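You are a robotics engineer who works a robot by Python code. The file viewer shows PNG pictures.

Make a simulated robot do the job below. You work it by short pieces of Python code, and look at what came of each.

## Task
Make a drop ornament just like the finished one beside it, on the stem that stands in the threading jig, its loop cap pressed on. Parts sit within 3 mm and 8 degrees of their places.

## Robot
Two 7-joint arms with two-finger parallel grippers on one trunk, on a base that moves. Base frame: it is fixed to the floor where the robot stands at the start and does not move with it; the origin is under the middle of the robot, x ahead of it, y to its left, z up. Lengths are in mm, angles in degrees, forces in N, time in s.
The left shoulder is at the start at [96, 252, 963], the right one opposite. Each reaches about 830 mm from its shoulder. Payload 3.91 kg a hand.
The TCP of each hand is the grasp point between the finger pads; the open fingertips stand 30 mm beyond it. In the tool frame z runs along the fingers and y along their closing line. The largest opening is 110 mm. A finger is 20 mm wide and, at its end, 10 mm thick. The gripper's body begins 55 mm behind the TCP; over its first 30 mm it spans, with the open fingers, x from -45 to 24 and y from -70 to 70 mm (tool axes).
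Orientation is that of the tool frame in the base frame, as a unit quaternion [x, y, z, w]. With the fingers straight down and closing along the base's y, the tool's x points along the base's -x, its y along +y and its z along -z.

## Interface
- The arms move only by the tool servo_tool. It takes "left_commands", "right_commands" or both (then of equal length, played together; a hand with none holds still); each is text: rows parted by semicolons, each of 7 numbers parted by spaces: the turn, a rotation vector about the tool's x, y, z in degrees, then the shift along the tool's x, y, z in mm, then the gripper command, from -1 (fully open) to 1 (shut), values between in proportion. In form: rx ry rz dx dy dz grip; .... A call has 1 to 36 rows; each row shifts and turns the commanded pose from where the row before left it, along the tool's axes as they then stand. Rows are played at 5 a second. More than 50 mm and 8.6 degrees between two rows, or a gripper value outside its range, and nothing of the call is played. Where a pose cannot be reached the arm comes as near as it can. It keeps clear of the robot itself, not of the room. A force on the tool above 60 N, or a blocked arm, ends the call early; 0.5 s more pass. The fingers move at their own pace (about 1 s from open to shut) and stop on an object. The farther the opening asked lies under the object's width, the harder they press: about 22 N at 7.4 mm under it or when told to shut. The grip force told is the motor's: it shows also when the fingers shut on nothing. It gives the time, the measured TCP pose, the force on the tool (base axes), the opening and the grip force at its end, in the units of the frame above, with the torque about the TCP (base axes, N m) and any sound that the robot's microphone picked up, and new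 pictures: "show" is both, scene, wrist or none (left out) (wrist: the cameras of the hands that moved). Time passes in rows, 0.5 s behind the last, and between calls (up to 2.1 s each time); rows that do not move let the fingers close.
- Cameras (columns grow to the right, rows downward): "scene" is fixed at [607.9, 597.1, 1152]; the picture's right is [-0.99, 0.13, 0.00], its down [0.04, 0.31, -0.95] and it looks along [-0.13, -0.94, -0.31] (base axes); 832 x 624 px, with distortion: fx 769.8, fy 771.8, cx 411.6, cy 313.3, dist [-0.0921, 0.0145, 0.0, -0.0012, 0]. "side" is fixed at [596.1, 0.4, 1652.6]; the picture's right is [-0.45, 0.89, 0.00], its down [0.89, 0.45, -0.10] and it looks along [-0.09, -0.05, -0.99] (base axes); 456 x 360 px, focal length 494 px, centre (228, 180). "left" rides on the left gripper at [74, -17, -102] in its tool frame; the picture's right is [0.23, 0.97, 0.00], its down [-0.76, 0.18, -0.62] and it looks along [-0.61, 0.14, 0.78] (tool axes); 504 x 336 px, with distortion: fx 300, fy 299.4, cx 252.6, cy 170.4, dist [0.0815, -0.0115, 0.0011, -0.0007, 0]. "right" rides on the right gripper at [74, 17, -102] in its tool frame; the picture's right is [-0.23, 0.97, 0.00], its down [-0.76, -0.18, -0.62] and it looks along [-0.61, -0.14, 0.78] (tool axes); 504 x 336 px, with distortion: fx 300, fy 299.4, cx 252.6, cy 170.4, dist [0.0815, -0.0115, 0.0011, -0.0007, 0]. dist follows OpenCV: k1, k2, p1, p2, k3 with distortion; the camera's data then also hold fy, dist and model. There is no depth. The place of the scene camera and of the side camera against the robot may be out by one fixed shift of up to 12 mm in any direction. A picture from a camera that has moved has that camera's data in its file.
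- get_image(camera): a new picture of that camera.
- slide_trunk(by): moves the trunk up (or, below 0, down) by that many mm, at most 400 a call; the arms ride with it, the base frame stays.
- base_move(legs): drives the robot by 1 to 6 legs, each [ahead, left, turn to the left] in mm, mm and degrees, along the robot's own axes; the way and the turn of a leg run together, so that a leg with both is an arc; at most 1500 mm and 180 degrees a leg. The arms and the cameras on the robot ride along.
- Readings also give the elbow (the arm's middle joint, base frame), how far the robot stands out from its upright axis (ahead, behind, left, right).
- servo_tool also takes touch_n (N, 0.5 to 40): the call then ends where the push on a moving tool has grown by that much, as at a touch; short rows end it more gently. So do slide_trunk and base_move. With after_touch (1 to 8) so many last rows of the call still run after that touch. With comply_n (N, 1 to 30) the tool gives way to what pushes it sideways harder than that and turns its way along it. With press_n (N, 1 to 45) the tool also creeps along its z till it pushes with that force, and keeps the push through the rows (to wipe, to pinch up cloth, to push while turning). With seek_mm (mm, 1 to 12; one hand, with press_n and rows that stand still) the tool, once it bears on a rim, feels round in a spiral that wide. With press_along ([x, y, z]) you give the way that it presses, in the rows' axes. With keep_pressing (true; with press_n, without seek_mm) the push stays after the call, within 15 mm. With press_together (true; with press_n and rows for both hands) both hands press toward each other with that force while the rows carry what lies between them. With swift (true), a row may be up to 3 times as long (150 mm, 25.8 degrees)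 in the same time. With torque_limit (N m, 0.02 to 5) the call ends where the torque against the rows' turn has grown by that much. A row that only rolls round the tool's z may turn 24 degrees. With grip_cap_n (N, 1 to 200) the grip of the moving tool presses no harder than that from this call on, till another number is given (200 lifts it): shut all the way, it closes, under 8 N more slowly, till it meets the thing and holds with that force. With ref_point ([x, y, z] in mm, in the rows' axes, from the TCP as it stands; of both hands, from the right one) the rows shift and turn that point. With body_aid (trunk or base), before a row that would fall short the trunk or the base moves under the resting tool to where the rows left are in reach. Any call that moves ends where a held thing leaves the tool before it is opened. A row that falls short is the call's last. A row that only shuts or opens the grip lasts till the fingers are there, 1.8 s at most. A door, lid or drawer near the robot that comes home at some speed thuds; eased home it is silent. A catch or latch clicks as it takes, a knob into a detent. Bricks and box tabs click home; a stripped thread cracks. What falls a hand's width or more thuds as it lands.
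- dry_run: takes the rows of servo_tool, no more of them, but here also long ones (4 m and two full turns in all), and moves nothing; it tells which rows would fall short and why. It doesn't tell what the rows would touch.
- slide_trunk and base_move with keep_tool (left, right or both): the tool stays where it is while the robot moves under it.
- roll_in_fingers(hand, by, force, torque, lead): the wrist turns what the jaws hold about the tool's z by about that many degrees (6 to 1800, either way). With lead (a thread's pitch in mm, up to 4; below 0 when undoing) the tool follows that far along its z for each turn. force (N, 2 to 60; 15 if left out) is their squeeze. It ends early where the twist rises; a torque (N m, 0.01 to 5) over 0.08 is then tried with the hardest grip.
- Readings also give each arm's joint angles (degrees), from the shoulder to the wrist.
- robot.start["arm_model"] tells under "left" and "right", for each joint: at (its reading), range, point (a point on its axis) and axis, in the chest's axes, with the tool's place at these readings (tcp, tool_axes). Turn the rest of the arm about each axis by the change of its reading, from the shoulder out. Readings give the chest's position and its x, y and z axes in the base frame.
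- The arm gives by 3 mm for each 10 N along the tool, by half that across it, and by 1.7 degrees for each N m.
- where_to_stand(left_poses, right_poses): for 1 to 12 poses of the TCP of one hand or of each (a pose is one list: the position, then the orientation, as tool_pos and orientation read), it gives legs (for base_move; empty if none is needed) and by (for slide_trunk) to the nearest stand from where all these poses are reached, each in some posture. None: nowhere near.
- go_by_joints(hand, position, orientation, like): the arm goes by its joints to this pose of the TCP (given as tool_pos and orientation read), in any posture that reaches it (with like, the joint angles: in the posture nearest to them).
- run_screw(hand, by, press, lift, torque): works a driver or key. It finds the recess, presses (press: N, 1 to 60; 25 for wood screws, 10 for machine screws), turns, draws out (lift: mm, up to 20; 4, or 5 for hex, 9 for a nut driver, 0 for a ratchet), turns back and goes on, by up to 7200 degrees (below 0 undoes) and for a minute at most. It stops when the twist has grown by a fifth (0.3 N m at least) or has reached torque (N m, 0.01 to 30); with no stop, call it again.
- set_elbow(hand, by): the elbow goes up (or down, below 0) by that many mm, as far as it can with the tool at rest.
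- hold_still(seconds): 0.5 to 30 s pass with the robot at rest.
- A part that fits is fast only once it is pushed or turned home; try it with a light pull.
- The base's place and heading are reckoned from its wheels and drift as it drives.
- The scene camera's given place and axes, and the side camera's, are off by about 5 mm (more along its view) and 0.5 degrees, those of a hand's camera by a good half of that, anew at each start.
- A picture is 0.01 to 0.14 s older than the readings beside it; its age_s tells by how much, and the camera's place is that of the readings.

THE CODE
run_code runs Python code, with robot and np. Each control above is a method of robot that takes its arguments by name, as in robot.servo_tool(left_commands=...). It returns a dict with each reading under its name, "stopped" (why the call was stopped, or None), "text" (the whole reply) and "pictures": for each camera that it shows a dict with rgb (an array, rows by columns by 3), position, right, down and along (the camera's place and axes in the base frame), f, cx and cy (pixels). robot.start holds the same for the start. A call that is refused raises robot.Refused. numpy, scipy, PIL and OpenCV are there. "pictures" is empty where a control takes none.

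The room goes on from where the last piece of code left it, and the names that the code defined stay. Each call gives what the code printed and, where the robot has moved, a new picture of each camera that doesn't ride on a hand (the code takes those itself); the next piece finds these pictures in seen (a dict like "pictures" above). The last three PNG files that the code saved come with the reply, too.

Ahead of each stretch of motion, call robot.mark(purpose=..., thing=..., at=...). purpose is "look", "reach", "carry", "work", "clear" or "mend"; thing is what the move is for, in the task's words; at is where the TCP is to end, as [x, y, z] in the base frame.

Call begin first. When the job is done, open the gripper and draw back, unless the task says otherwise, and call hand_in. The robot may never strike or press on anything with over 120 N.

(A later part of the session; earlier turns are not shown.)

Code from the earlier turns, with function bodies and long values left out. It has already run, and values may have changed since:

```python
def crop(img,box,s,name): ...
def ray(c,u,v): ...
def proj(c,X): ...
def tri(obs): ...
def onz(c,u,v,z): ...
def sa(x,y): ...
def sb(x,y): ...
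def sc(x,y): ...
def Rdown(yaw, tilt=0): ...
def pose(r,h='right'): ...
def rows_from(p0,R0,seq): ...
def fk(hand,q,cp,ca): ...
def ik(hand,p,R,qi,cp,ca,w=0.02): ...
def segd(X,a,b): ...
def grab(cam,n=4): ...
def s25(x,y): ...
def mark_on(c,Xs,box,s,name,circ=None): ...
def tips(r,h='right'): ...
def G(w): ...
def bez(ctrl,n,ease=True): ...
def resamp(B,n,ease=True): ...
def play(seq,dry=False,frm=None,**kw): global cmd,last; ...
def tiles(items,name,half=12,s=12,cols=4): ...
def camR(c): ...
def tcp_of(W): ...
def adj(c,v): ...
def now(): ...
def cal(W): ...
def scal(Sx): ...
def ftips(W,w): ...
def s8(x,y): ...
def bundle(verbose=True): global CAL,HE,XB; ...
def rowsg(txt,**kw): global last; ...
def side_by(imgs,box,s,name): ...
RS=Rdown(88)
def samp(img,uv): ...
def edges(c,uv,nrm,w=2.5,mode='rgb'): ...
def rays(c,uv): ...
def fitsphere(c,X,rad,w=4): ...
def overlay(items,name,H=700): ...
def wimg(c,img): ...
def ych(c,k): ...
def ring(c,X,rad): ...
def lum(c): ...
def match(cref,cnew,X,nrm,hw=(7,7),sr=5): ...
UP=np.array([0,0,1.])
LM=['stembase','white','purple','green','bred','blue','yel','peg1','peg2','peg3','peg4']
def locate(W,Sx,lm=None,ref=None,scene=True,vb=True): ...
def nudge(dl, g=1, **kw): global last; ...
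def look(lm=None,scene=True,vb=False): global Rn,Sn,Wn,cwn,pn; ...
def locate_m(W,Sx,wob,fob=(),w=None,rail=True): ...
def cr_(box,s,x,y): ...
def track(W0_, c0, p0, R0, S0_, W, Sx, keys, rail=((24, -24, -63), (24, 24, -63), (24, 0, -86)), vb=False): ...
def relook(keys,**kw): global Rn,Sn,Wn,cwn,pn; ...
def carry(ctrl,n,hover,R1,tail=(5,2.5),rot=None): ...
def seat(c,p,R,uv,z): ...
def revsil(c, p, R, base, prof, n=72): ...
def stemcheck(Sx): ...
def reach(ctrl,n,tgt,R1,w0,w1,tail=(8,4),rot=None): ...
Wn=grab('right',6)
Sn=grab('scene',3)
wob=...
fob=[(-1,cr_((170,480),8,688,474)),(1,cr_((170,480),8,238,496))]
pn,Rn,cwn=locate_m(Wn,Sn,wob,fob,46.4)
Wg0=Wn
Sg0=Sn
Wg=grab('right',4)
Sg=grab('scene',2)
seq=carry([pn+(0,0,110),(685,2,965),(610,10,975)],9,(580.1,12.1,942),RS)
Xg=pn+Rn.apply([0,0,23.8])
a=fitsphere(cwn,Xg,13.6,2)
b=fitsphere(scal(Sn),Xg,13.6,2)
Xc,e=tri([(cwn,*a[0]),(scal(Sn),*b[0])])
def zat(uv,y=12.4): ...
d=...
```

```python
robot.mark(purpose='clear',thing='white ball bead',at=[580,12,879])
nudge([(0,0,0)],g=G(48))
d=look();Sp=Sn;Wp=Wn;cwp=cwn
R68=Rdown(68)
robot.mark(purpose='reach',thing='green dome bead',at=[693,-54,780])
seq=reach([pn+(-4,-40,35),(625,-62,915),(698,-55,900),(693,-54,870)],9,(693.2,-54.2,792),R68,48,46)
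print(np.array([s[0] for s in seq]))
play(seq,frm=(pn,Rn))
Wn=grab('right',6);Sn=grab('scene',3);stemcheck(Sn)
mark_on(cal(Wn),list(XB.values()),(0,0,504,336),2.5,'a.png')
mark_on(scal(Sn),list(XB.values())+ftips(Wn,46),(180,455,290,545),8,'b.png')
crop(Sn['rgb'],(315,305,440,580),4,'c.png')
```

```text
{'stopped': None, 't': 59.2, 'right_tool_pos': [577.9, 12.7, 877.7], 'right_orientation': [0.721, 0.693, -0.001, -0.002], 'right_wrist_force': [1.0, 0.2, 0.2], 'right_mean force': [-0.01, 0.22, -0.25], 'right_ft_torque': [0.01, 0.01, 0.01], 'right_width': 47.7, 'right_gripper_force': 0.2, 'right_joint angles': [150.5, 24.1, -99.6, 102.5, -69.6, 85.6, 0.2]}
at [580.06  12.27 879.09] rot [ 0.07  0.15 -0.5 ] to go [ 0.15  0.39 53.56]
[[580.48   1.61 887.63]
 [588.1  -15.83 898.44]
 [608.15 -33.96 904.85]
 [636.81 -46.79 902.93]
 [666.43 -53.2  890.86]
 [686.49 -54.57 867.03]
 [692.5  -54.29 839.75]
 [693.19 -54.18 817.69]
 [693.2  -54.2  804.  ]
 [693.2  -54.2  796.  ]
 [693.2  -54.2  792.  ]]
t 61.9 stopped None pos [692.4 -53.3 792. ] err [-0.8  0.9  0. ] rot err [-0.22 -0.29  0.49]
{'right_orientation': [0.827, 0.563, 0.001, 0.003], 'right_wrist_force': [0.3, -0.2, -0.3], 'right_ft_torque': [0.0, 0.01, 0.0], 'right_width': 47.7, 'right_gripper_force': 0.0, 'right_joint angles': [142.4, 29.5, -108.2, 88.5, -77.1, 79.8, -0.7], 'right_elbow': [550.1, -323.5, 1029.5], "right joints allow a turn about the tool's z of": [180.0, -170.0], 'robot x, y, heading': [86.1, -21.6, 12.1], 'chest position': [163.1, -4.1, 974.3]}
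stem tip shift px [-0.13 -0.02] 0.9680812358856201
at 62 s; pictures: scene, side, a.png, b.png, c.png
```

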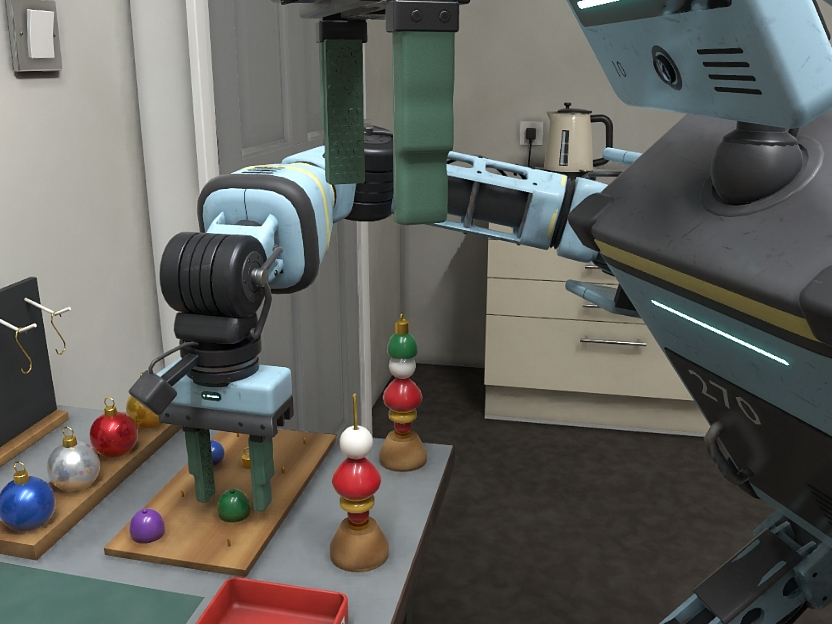

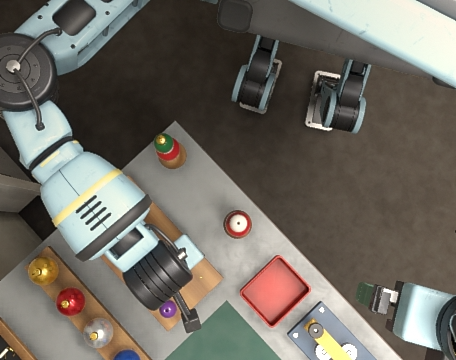

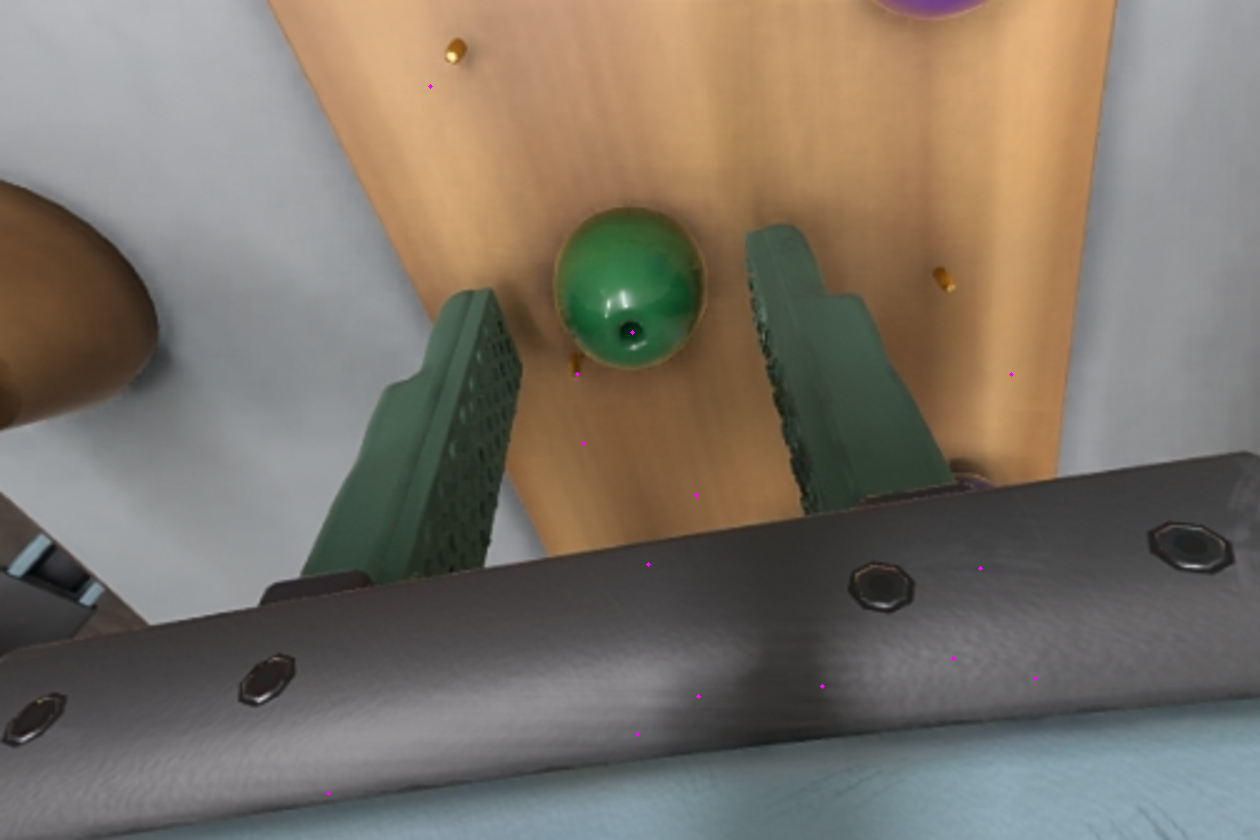

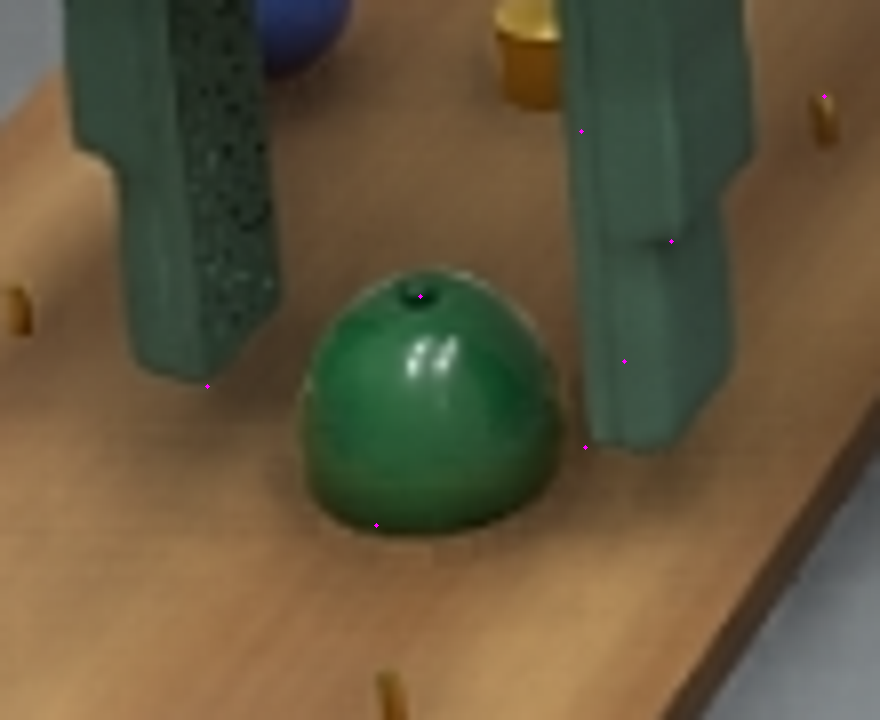

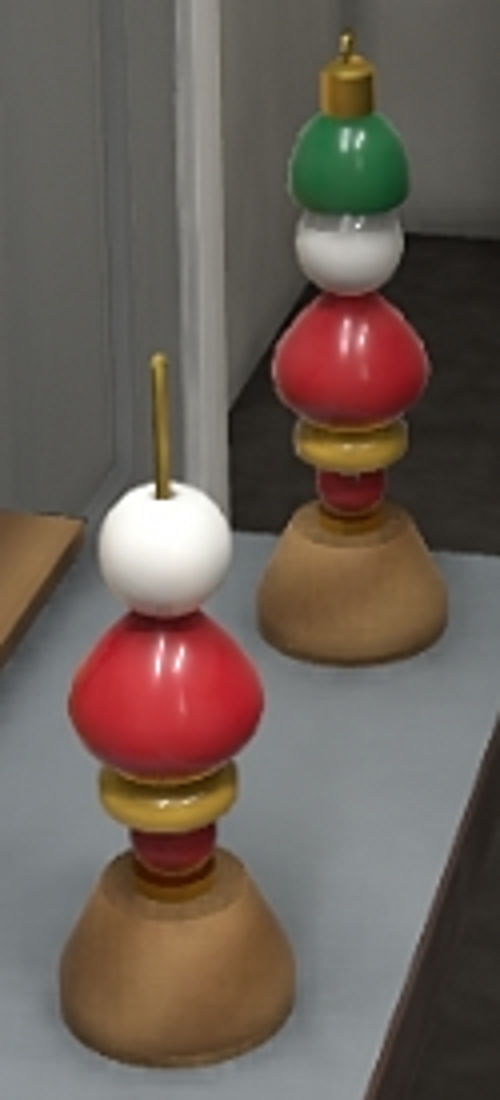

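```python
wob={'green':s25(630.5,332),'peg3':s25(575.5,372.5)}
fob=[(-1,cr_((180,455),8,592,441)),(1,cr_((180,455),8,206,381))]
pn,Rn,cwn=locate_m(Wn,Sn,wob,fob,47.7)
for k,us,uw in[('peg5',cr_((180,455),8,388,676),s25(453,56)),('peg6',cr_((180,455),8,15,290),s25(950,287))]:
    XB[k],e=tri([(CAL['S'],*us),(cwn,*uw)]);print(k,XB[k],e)
print(Rn.inv().apply(XB['green']-pn),XB['green']-pn)
d=np.array([XB['green'][0],XB['green'][1],780.0])-pn
nudge([(d[0]*.55,d[1]*.6,d[2]*.35),(d[0]*.25,d[1]*.3,d[2]*.35),(0,0,d[2]*.2),(0,0,d[2]*.1)],g=G(48),touch_n=3)
relook(['green','peg5','peg6','peg3'])
e=Rn.inv().apply(XB['green']-pn);print(e)
crop(Wn['rgb'],(150,60,350,200),6,'a.png');crop(Sn['rgb'],(180,455,290,545),8,'b.png')
```

```text
1 [ 0.7 -2.6  0.  -0.  -0.1  1.1 -1.2  0.1 -1.7  0.6  0.2  0.4  0.1  0.2
  0.2 -0.1] 
located [691.98 -53.93 792.3 ] [ -0.21  -0.43 -19.56]
peg5 [693.08  -2.41 755.62] [0.3241461436463859, 0.3241461436464141]
peg6 [746.59 -93.02 753.6 ] [0.16985628660021643, 0.16985628660025132]
[ 0.12  0.8  20.09] [  0.93  -0.28 -20.09]
{'stopped': None, 't': 63.0, 'right_tool_pos': [693.5, -52.8, 777.9], 'right_orientation': [0.827, 0.563, 0.0, 0.002], 'right_wrist_force': [0.7, 0.2, -0.3], 'right_ft_torque': [-0.01, 0.01, 0.02], 'right_width': 47.7, 'right_gripper_force': 0.0, 'right_joint angles': [141.2, 29.4, -108.6, 88.3, -78.0, 78.7, -0.7]}
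[('green', 0.98), ('peg5', 0.96), ('peg6', 0.96), ('peg3', 0.84)] 3 maxres 4.8 
located [693.32 -53.81 779.6 ] rot [ -0.16  -0.21 -19.57]
[-0.51 -0.27  7.38]
at 63 s; pictures: scene, side, a.png, b.png
```

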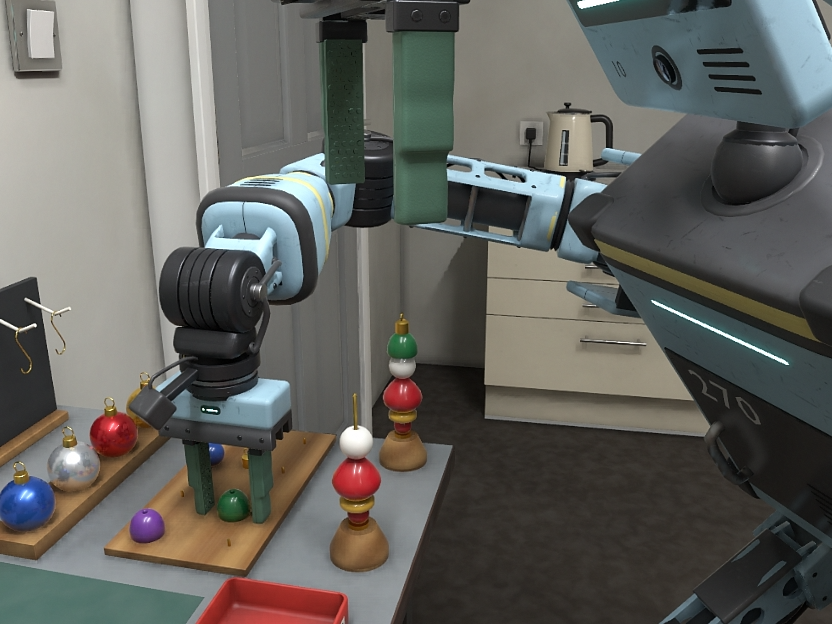

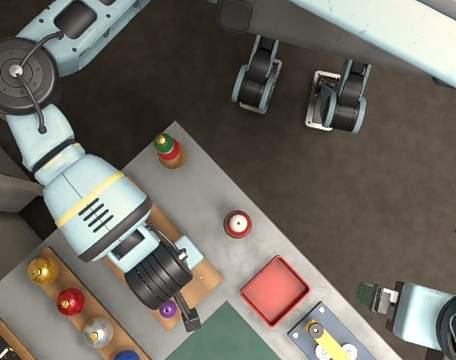

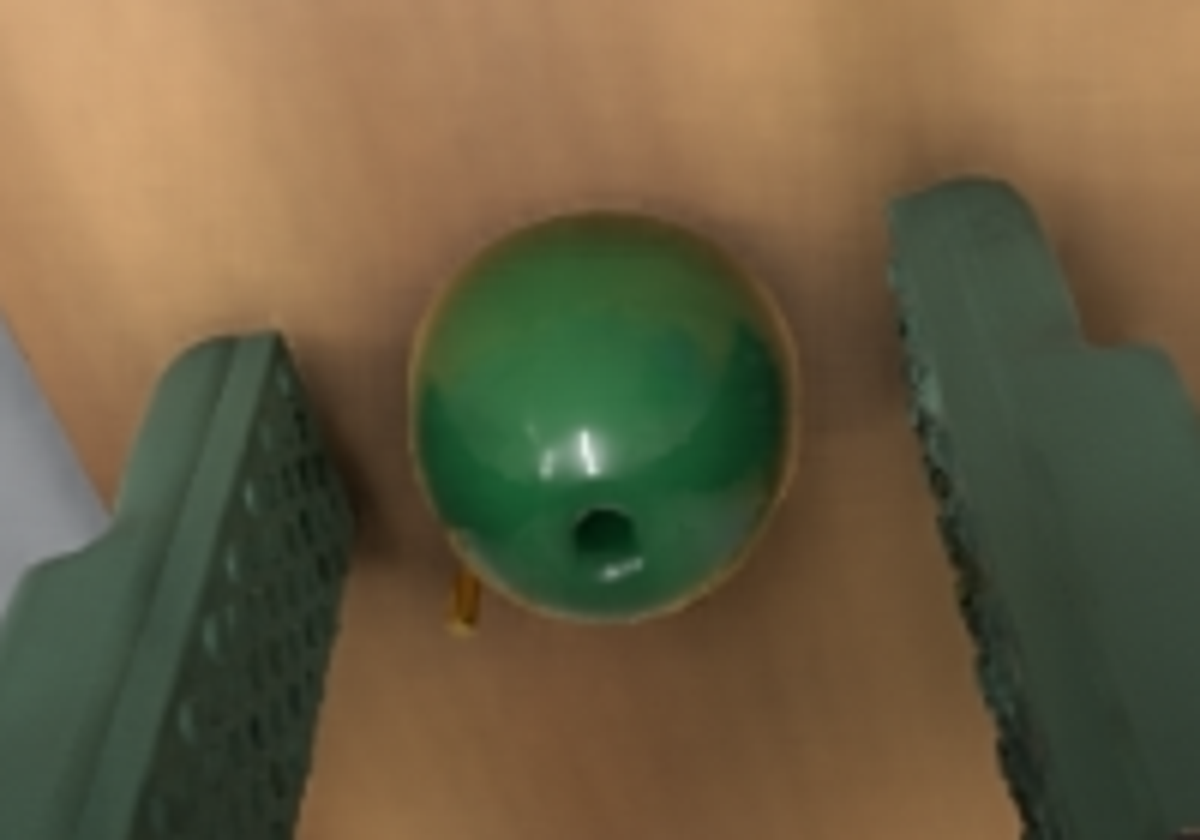

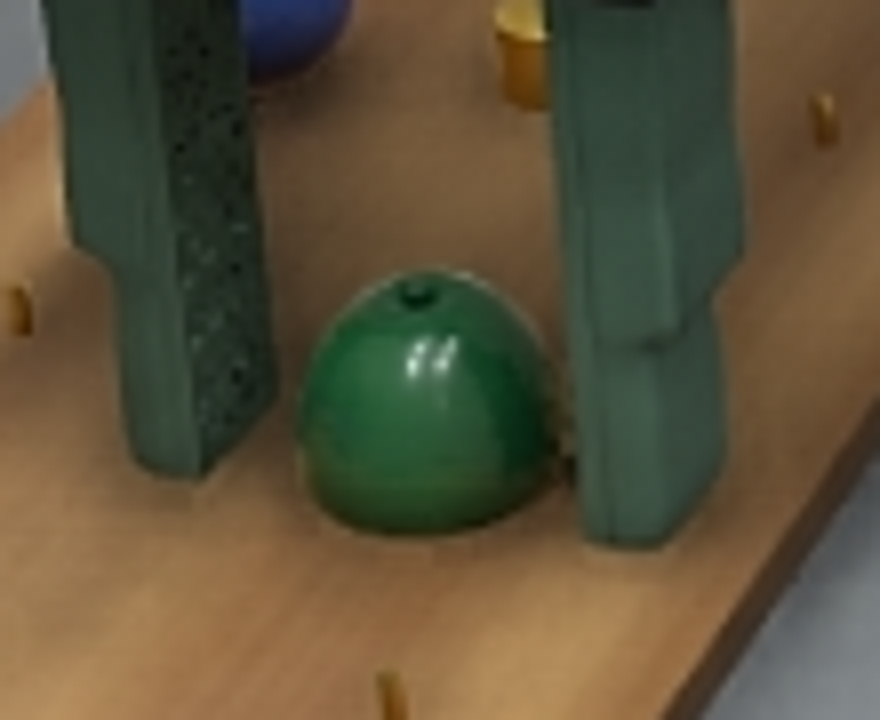

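```python
Wg0=Wn;Sg0=Sn;pg=(pn,Rn)
r=nudge([(0,0,0)],g=1)
Wg=grab('right',4);Sg=grab('scene',2)
m=match(cwn,wimg(cwn,Wg),XB['green'],UP,hw=(9,9),sr=8);sh=m[0]-proj(cwn,XB['green']);print('hole shift',sh,m[1])
if 27<r['right_width']<33 and np.abs(sh).max()<3:
    robot.mark(purpose='carry',thing='green dome bead',at=[580,12,897])
    seq=carry([pn+(0,0,110),(680,-42,960),(608,-3,968)],9,(579.7,12.4,936),RS);print(np.array([s[0] for s in seq]))
    play(seq,frm=(pn,Rn))
    BT=np.array([-.5,0,30.9]);LM.remove('green')
    d=look(vb=True);stemcheck(Sn)
    mark_on(scal(Sn),[pn+Rn.apply((-.5,0,z)) for z in(7.4,30.9)],(310,325,400,425),9,'b.png')
    mark_on(cwn,[pn+Rn.apply(BT)-(0,0,z) for z in [-23.5]+list(range(20,60,10))]+list(XB.values()),(0,0,504,336),2.5,'c.png')
side_by([Wg0,Wg,Wn],(205,80,300,180),5,'a.png')
```

```text
{'stopped': None, 't': 64.0, 'right_tool_pos': [693.4, -52.8, 777.9], 'right_orientation': [0.827, 0.563, 0.0, 0.002], 'right_wrist_force': [0.5, -0.1, 0.3], 'right_mean force': [0.2, -0.18, 0.16], 'right_ft_torque': [-0.02, 0.01, 0.01], 'right_width': 31.0, 'right_gripper_force': 15.1, 'right_joint angles': [141.2, 29.4, -108.6, 88.3, -78.0, 78.7, -0.7]}
hole shift [0.55 0.17] 0.9827079772949219
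[[693.2  -53.71 795.61]
 [692.34 -53.03 821.39]
 [689.39 -50.92 853.98]
 [681.93 -45.99 889.84]
 [666.53 -36.49 923.52]
 [641.97 -22.13 946.69]
 [614.4   -6.62 954.44]
 [592.14   5.63 950.82]
 [579.7   12.4  943.5 ]
 [579.7   12.4  938.5 ]
 [579.7   12.4  936.  ]]
t 66.5 stopped None pos [580.8  12.1 935.7] err [ 1.1 -0.3 -0.3] rot err [ 0.16 -0.   -0.43]
{'right_orientation': [0.722, 0.692, 0.001, -0.001], 'right_wrist_force': [-0.5, -0.1, -0.7], 'right_ft_torque': [0.01, -0.02, 0.0], 'right_width': 31.0, 'right_gripper_force': 14.7, 'right_joint angles': [152.9, 23.6, -93.6, 98.1, -66.2, 93.0, -1.2], 'right_elbow': [534.2, -292.1, 1099.6], "right joints allow a turn about the tool's z of": [180.0, -170.0], 'robot x, y, heading': [86.1, -21.6, 12.1], 'chest position': [162.5, -5.1, 975.8]}
[('purple', 0.98), ('blue', 0.98), ('peg4', 0.97), ((24, -38, -63), 0.99), ((24, 38, -63), 1.0), ((24, 0, -86), 0.92)] res [-0.3 -0.  -0.3  0.   0.4 -0.4  0.3  0.2  0.5  0.1 -0.5  0.1  1.7  1.
 -1.2  0.2 -2.6 -1.1]
located [581.28  12.16 937.69] rot [ 0.34  0.13 -0.5 ]
at [581.28  12.16 937.69] rot [ 0.34  0.13 -0.5 ] to go [ -1.11   0.45 -11.64]
stem tip shift px [-0.11  0.04] 0.9740976095199585
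at 67 s; pictures: scene, side, b.png, c.png, a.png
```

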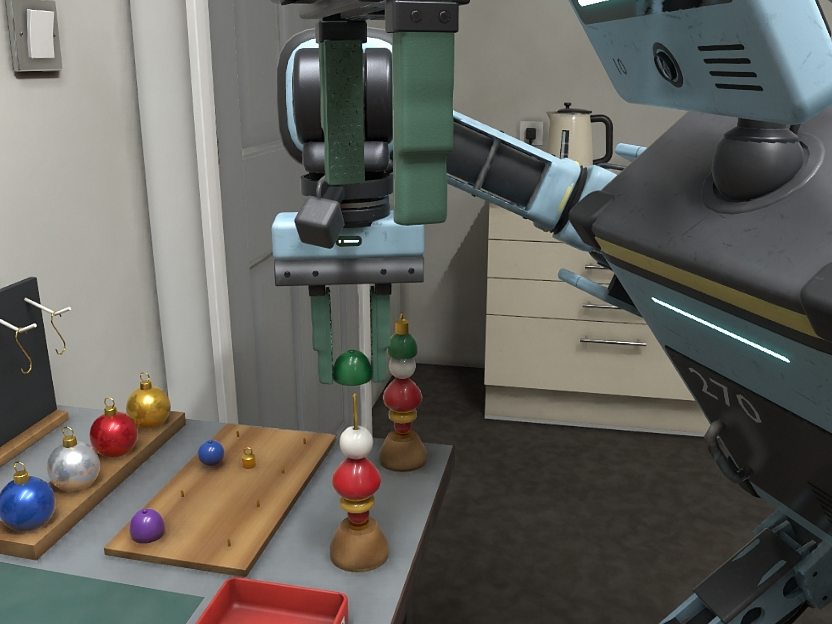

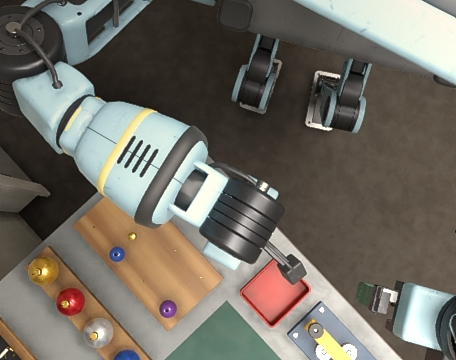

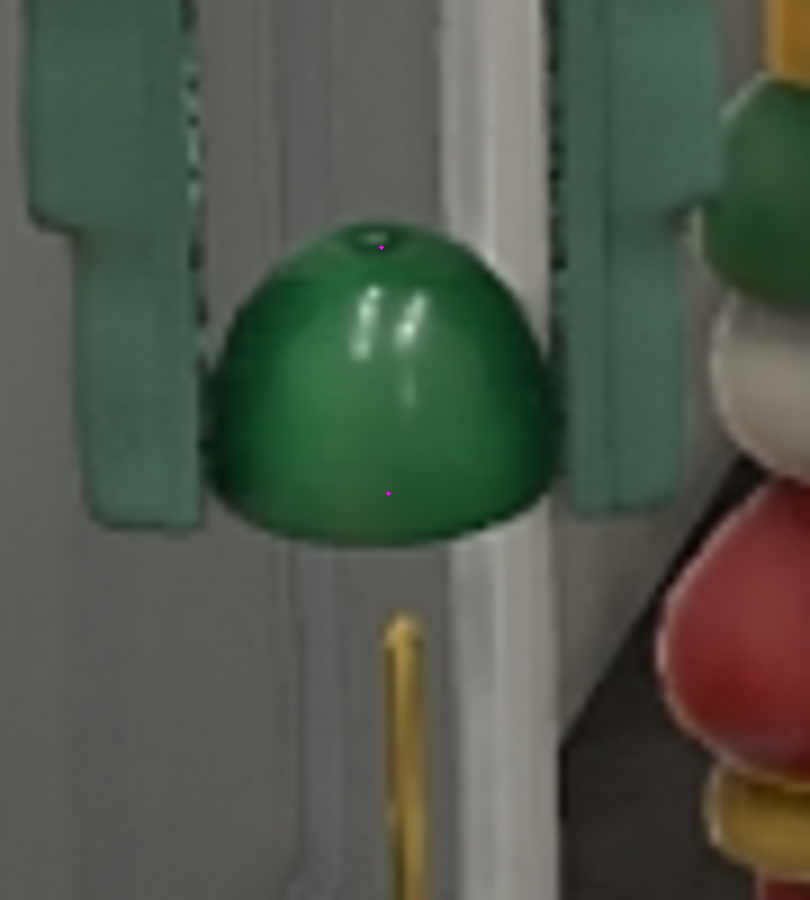

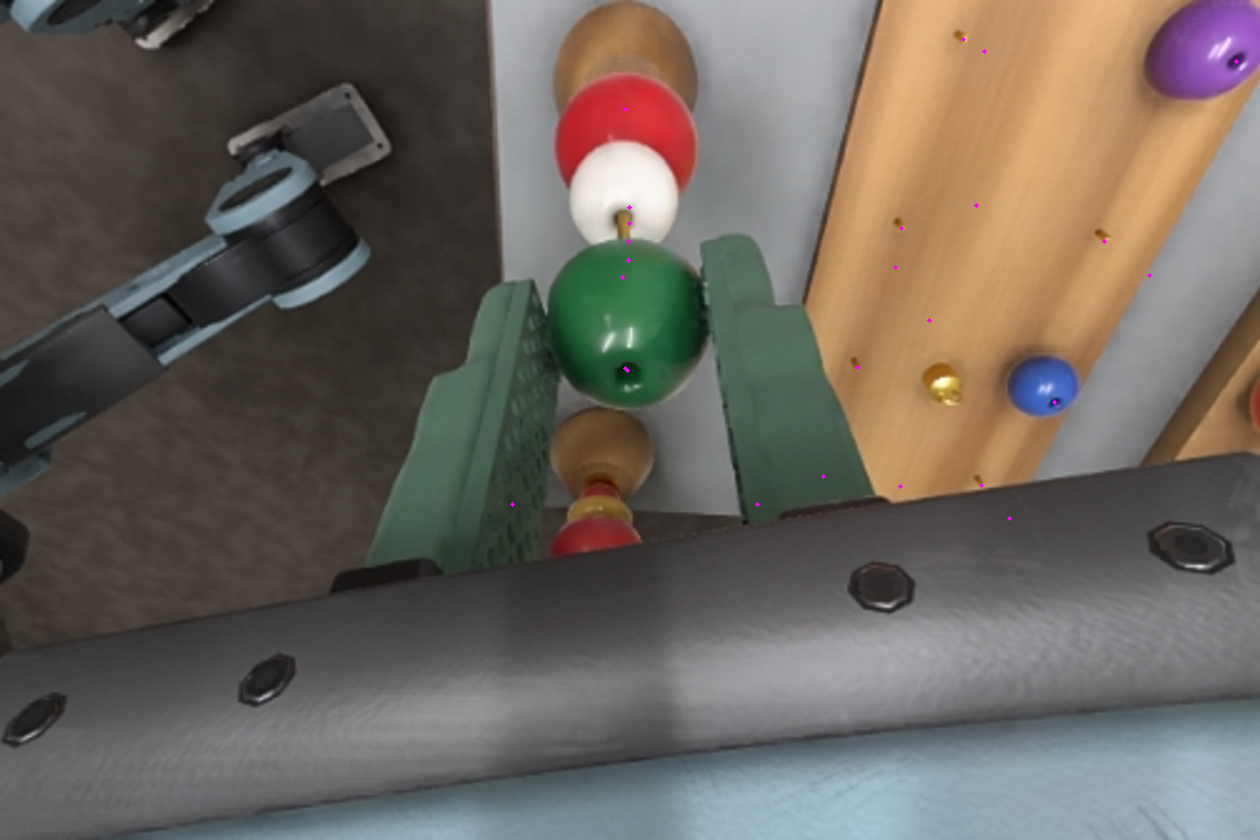

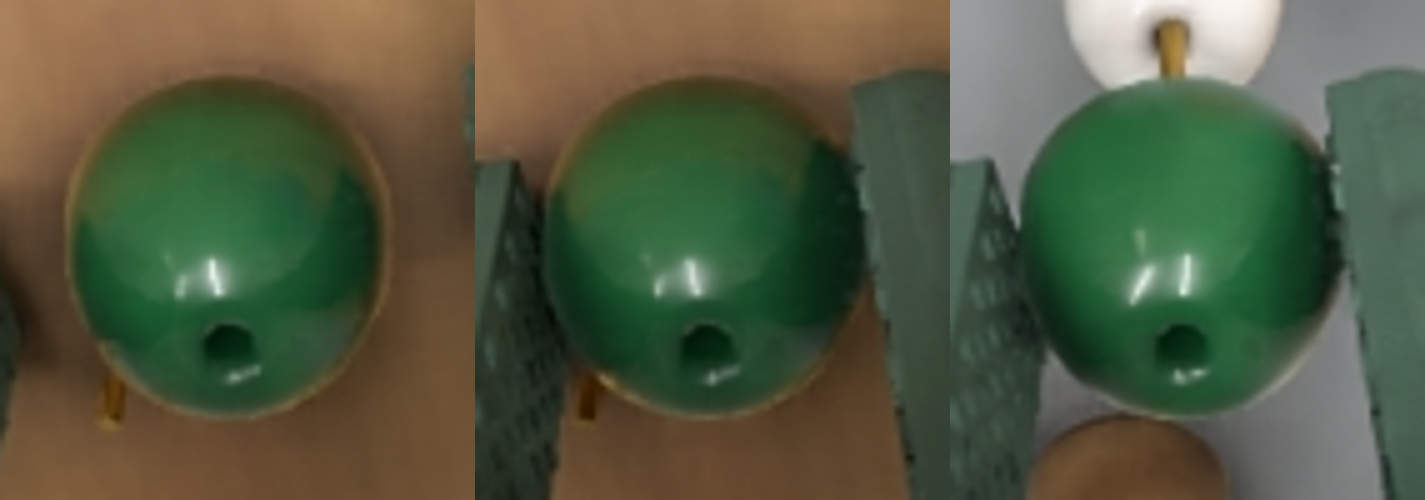

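```python
Xg=np.array([580,12.4,852.]);cs=scal(Sn)
b=fitsphere(cs,Xg,13.6,2.5)
for c in(cwp,cwn):
    a=fitsphere(c,Xg,13.6,3);print(tri([(c,*a[0]),(cs,*b[0])]),a[3])
overlay([(cwp,proj(cwp,XB['stemtop']),10,[proj(cwp,XB['stemtop'])]),(cwn,a[0],30,[a[2]])],'a.png',600)
# loose cap and loop directions
capw=[CAL['W1'],CAL['W2'],CAL['W3'],CAL['W4'],CAL['W6'],CAL['S']]
Xcap=np.array([684.2,-145.0,748.7])
def circ3(X,r,n=24):th=np.linspace(0,2*np.pi,n,endpoint=False);return X+r*np.stack([np.cos(th),np.sin(th),0*th],1)
def loop3(X,yaw,r=4,n=16):
    th=np.linspace(0,2*np.pi,n,endpoint=False);h=np.array([np.cos(np.radians(yaw)),np.sin(np.radians(yaw)),0])
    return X+r*(np.cos(th)[:,None]*h+np.sin(th)[:,None]*UP)
def capov(cs_,X,yaw,name,H=460,h=12,r=6.7,lz=16):
    overlay([(c,proj(c,X+(0,0,10)),16*c['f']/np.linalg.norm(X-c['position']),[proj(c,circ3(X,r)),proj(c,circ3(X+(0,0,h),r)),proj(c,loop3(X+(0,0,lz),yaw))]) for c in cs_],name,H)
capov([capw[i] for i in(1,2,5)],Xcap,-20,'b.png')
Xm=tri([(CAL['S'],*cr_((375,305),12,322,203)),(CAL['D'],*cr_((145,125),16,255,235)),(CAL['W1'],*cr_((280,0),16,668,140))]);print(Xm)
capov([CAL['W1'],CAL['S'],CAL['D']],Xm[0]-(0,0,12),80,'c.png')
```

```text
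(array([579.8 ,  11.45, 850.43]), [0.08191227013844142, 0.08191227013845695]) 0.18862574592775627
(array([579.86,  11.75, 850.57]), [0.031443153049147125, 0.03144315304924313]) 0.10936447649406295
(array([ 521.29, -151.59,  899.  ]), [0.7594230220563829, 0.8960568437211355, 0.17691357429691404])
at 67 s; pictures: a.png, b.png, c.png
```

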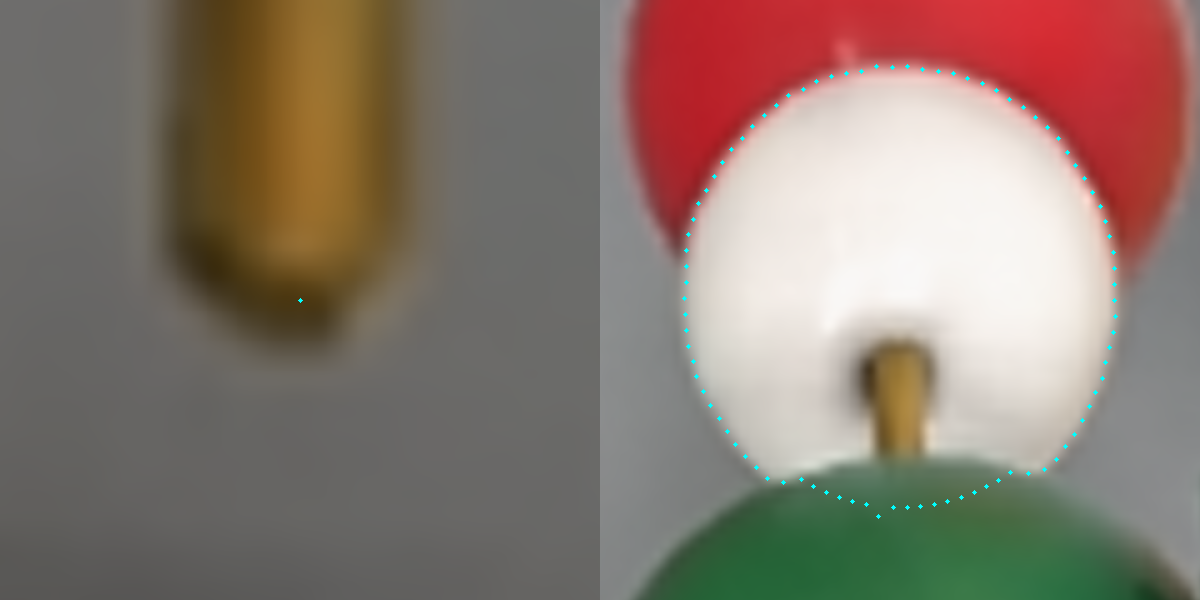

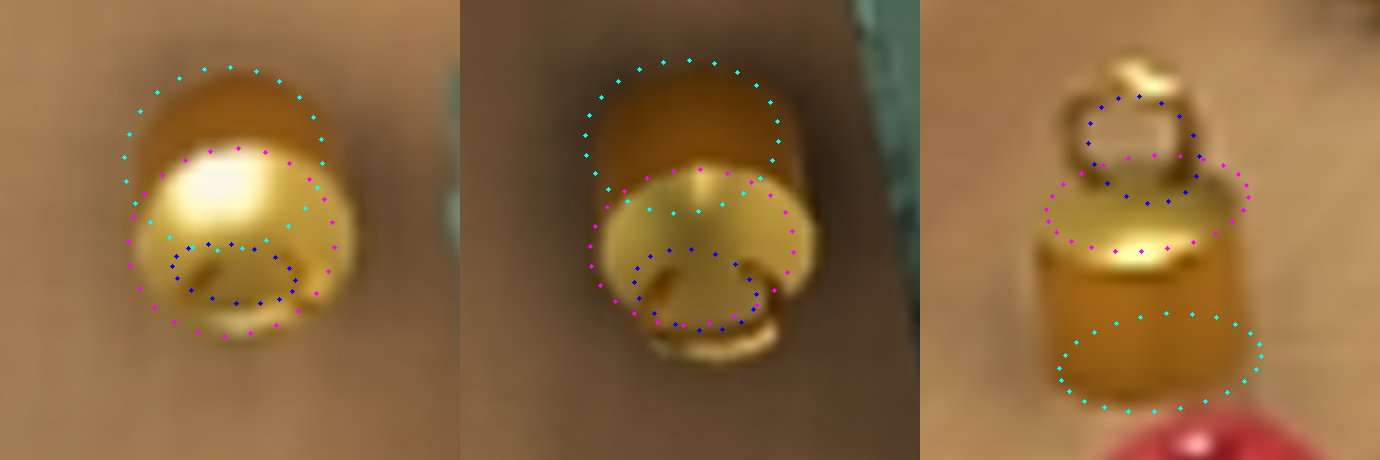

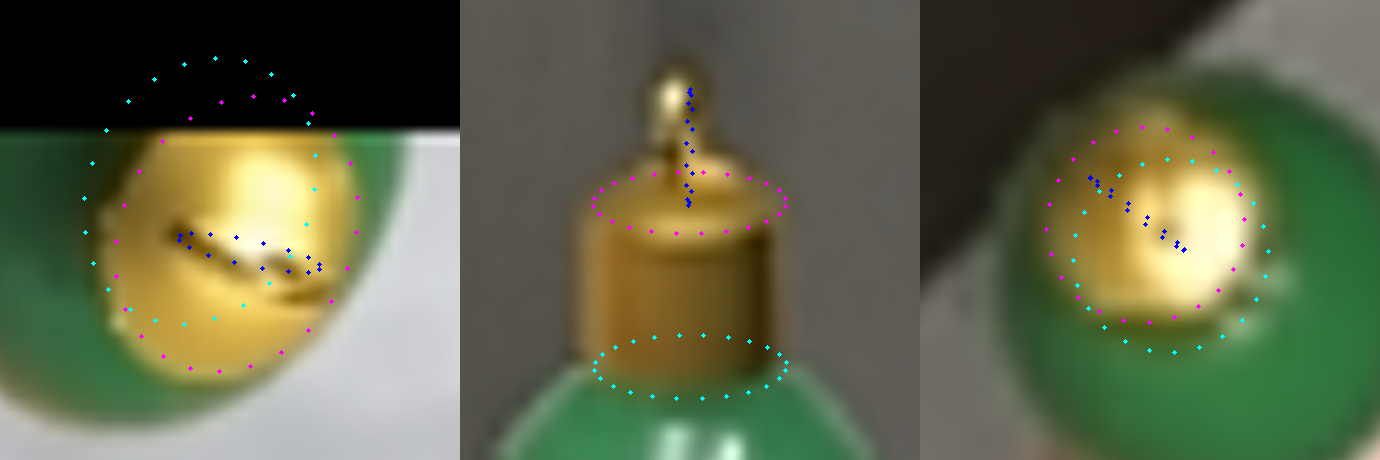

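```python
XB['peg6']=onz(cwn,*proj(cwn,XB['peg6']),754.5);XB['capm']=np.array([685,-145,759.]);XB['wtop']=np.array([580,12.3,864.])
KEYS=['purple','blue','peg3','peg4','peg5','peg6','capm','wtop']
GREF=(Wn,cwn,pn,Rn,Sn)
def togo():
    d=XB['stemtop']-(pn+Rn.apply(BT));print('to go',d);return d
nudge([(-.6,.45,-3),(-.2,.2,-3),(0,0,-2)])
relook(KEYS);d=togo()+(0,.25,0)
if np.hypot(*d[:2])<1.3:
    rest=pn[2]-896-15
    r=nudge([(d[0]*.6,d[1]*.6,-2),(0,0,-2.5),(0,0,-2.5),(0,0,-3.5),(0,0,-4.5)]+[(0,0,-(rest-5))]+[(0,0,-3),(0,0,-2)],touch_n=3)
    relook(KEYS[:-1]);d=togo()
crop(Sn['rgb'],(300,350,410,580),5,'b.png');crop(Wn['rgb'],(180,20,320,230),5,'c.png')
```

```text
{'stopped': None, 't': 67.4, 'right_tool_pos': [580.1, 12.0, 927.7], 'right_orientation': [0.722, 0.692, 0.001, -0.001], 'right_wrist_force': [0.6, 0.0, -0.3], 'right_ft_torque': [0.0, 0.05, -0.01], 'right_width': 31.0, 'right_gripper_force': 14.8, 'right_joint angles': [152.2, 23.7, -94.0, 98.8, -66.9, 92.2, -0.9]}
[('blue', 0.98), ('peg3', 0.98), ('peg4', 0.97), ('peg5', 0.92), ('peg6', 0.98), ('capm', 0.95)] 3 maxres 0.8 
located [581.04  12.86 928.93] rot [ 0.21  0.05 -0.54]
to go [-0.9  -0.17 -2.89]
{'stopped': None, 't': 69.7, 'right_tool_pos': [578.2, 11.7, 895.6], 'right_orientation': [0.722, 0.692, 0.001, -0.001], 'right_wrist_force': [-0.4, 0.1, 0.5], 'right_ft_torque': [-0.03, -0.01, 0.01], 'right_width': 31.0, 'right_gripper_force': 14.9, 'right_joint angles': [149.3, 24.2, -95.5, 101.6, -70.0, 89.3, 0.7]}
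[('peg3', 0.95), ('peg4', 0.96), ('peg5', 0.95), ('peg6', 0.98), ('capm', 0.96)] 3 maxres 1.9 
located [579.24  13.1  896.27] rot [ 0.26 -0.02 -0.52]
to go [ 0.86 -0.44 29.78]
at 70 s; pictures: scene, side, b.png, c.png
```

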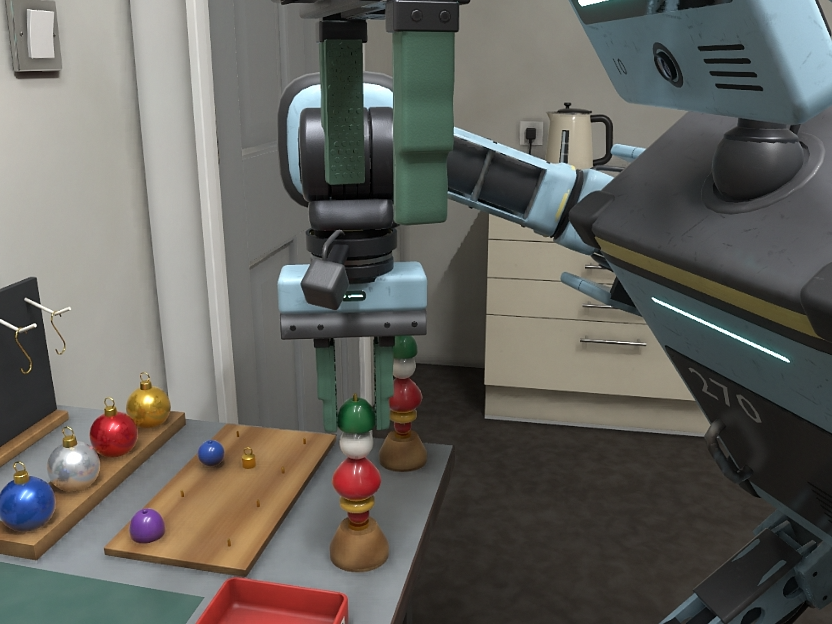

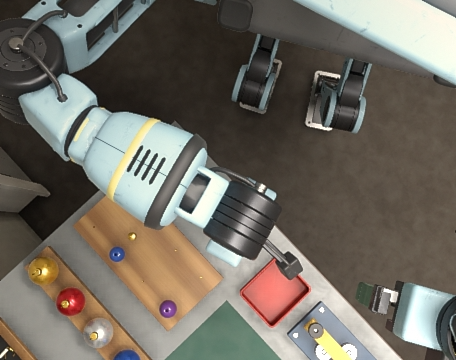

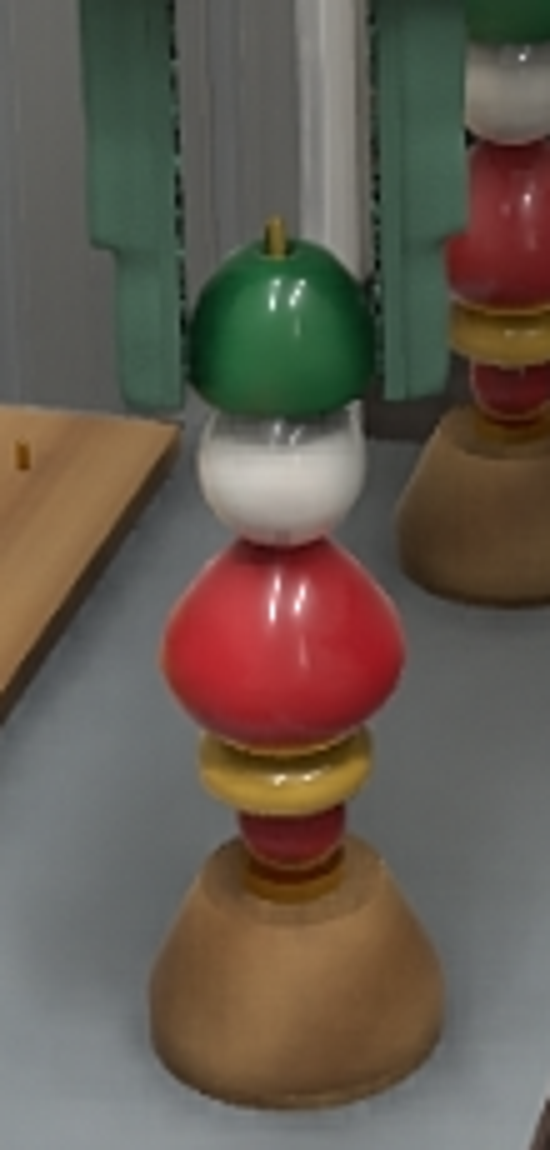

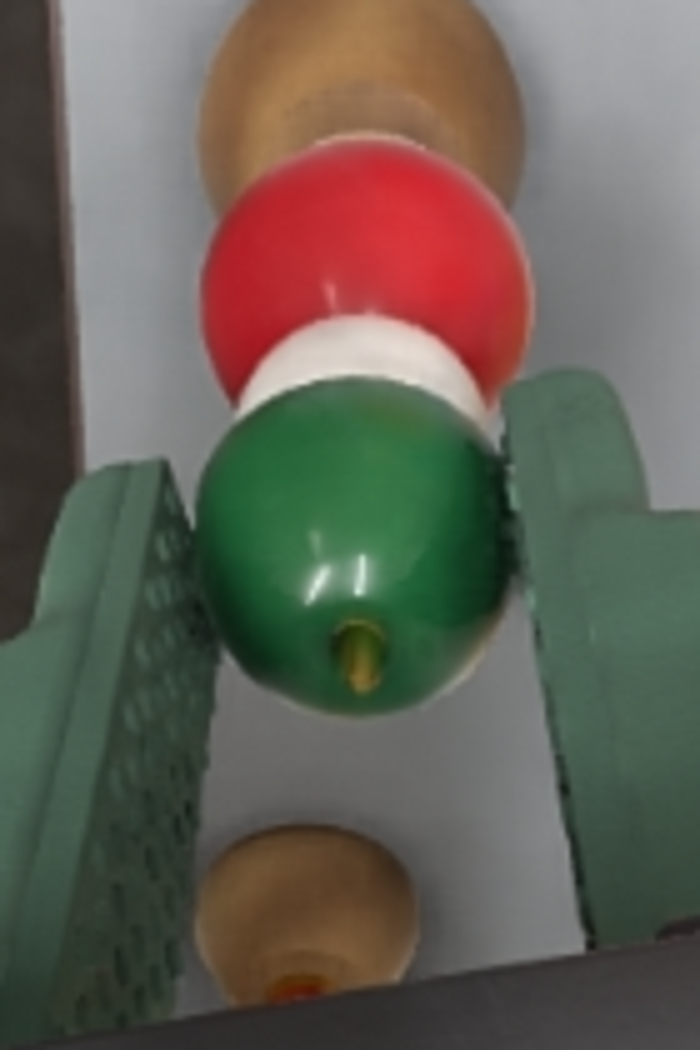

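```python
robot.mark(purpose='clear',thing='green dome bead',at=[579,13,896])
nudge([(0,0,0)],g=G(48))
relook(KEYS[:-1]);stemcheck(Sn);GREL=(Wn,cwn,pn,Rn,Sn)
print('table edge',np.degrees(np.arctan2(*(XB['boardc3']-XB['boardc1'])[[1,0]])))
A=onz(CAL['W1'],*cr_((280,0),16,590,128),902);B=onz(CAL['W1'],*cr_((280,0),16,770,212),903);print('model loop',np.degrees(np.arctan2(*(B-A)[[1,0]])),np.linalg.norm(B-A))
Xcap=np.array([685.1,-145.3,748.7])
def loopov(c,X,yaws,name,H=460,half=11):
    overlay([(c,proj(c,X+(0,0,14)),half*c['f']/np.linalg.norm(X-c['position']),[proj(c,circ3(X+(0,0,11.5),7)),proj(c,loop3(X+(0,0,16.5),y,4.5,20))]) for y in yaws],name,H)
loopov(CAL['W3'],Xcap,(-20,-8,4),'a.png')
loopov(CAL['W1'],np.array([521.9,-151.7,887.]),(60,70,80),'b.png')
overlay([(cwn,proj(cwn,XB['stemtop']),14,[proj(cwn,XB['stemtop'])]),(scal(Sn),proj(CAL['S'],XB['stemtop']),14,[proj(CAL['S'],XB['stemtop']),proj(CAL['S'],XB['stemtop']-(0,0,7.5))])],'c.png',600)
```

```text
{'stopped': None, 't': 70.3, 'right_tool_pos': [578.2, 11.7, 895.6], 'right_orientation': [0.72, 0.694, 0.002, -0.003], 'right_wrist_force': [0.2, 0.1, -0.7], 'right_mean force': [0.29, 0.05, 0.03], 'right_ft_torque': [0.01, -0.02, 0.02], 'right_width': 48.0, 'right_gripper_force': 0.1, 'right_joint angles': [149.2, 24.2, -95.5, 101.6, -70.0, 89.3, 0.4]}
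[('blue', 0.98), ('peg3', 0.94), ('peg5', 0.99), ('peg6', 0.98), ('capm', 0.97)] 3 maxres 0.6 
located [579.21  13.16 896.25] rot [ 0.23 -0.03 -0.2 ]
stem tip shift px [ 0.05 -0.28] 0.9227551817893982
table edge 70.47031468490067
model loop 68.02042414633276 8.675704899950446
at 70 s; pictures: scene, side, a.png, b.png, c.png
```

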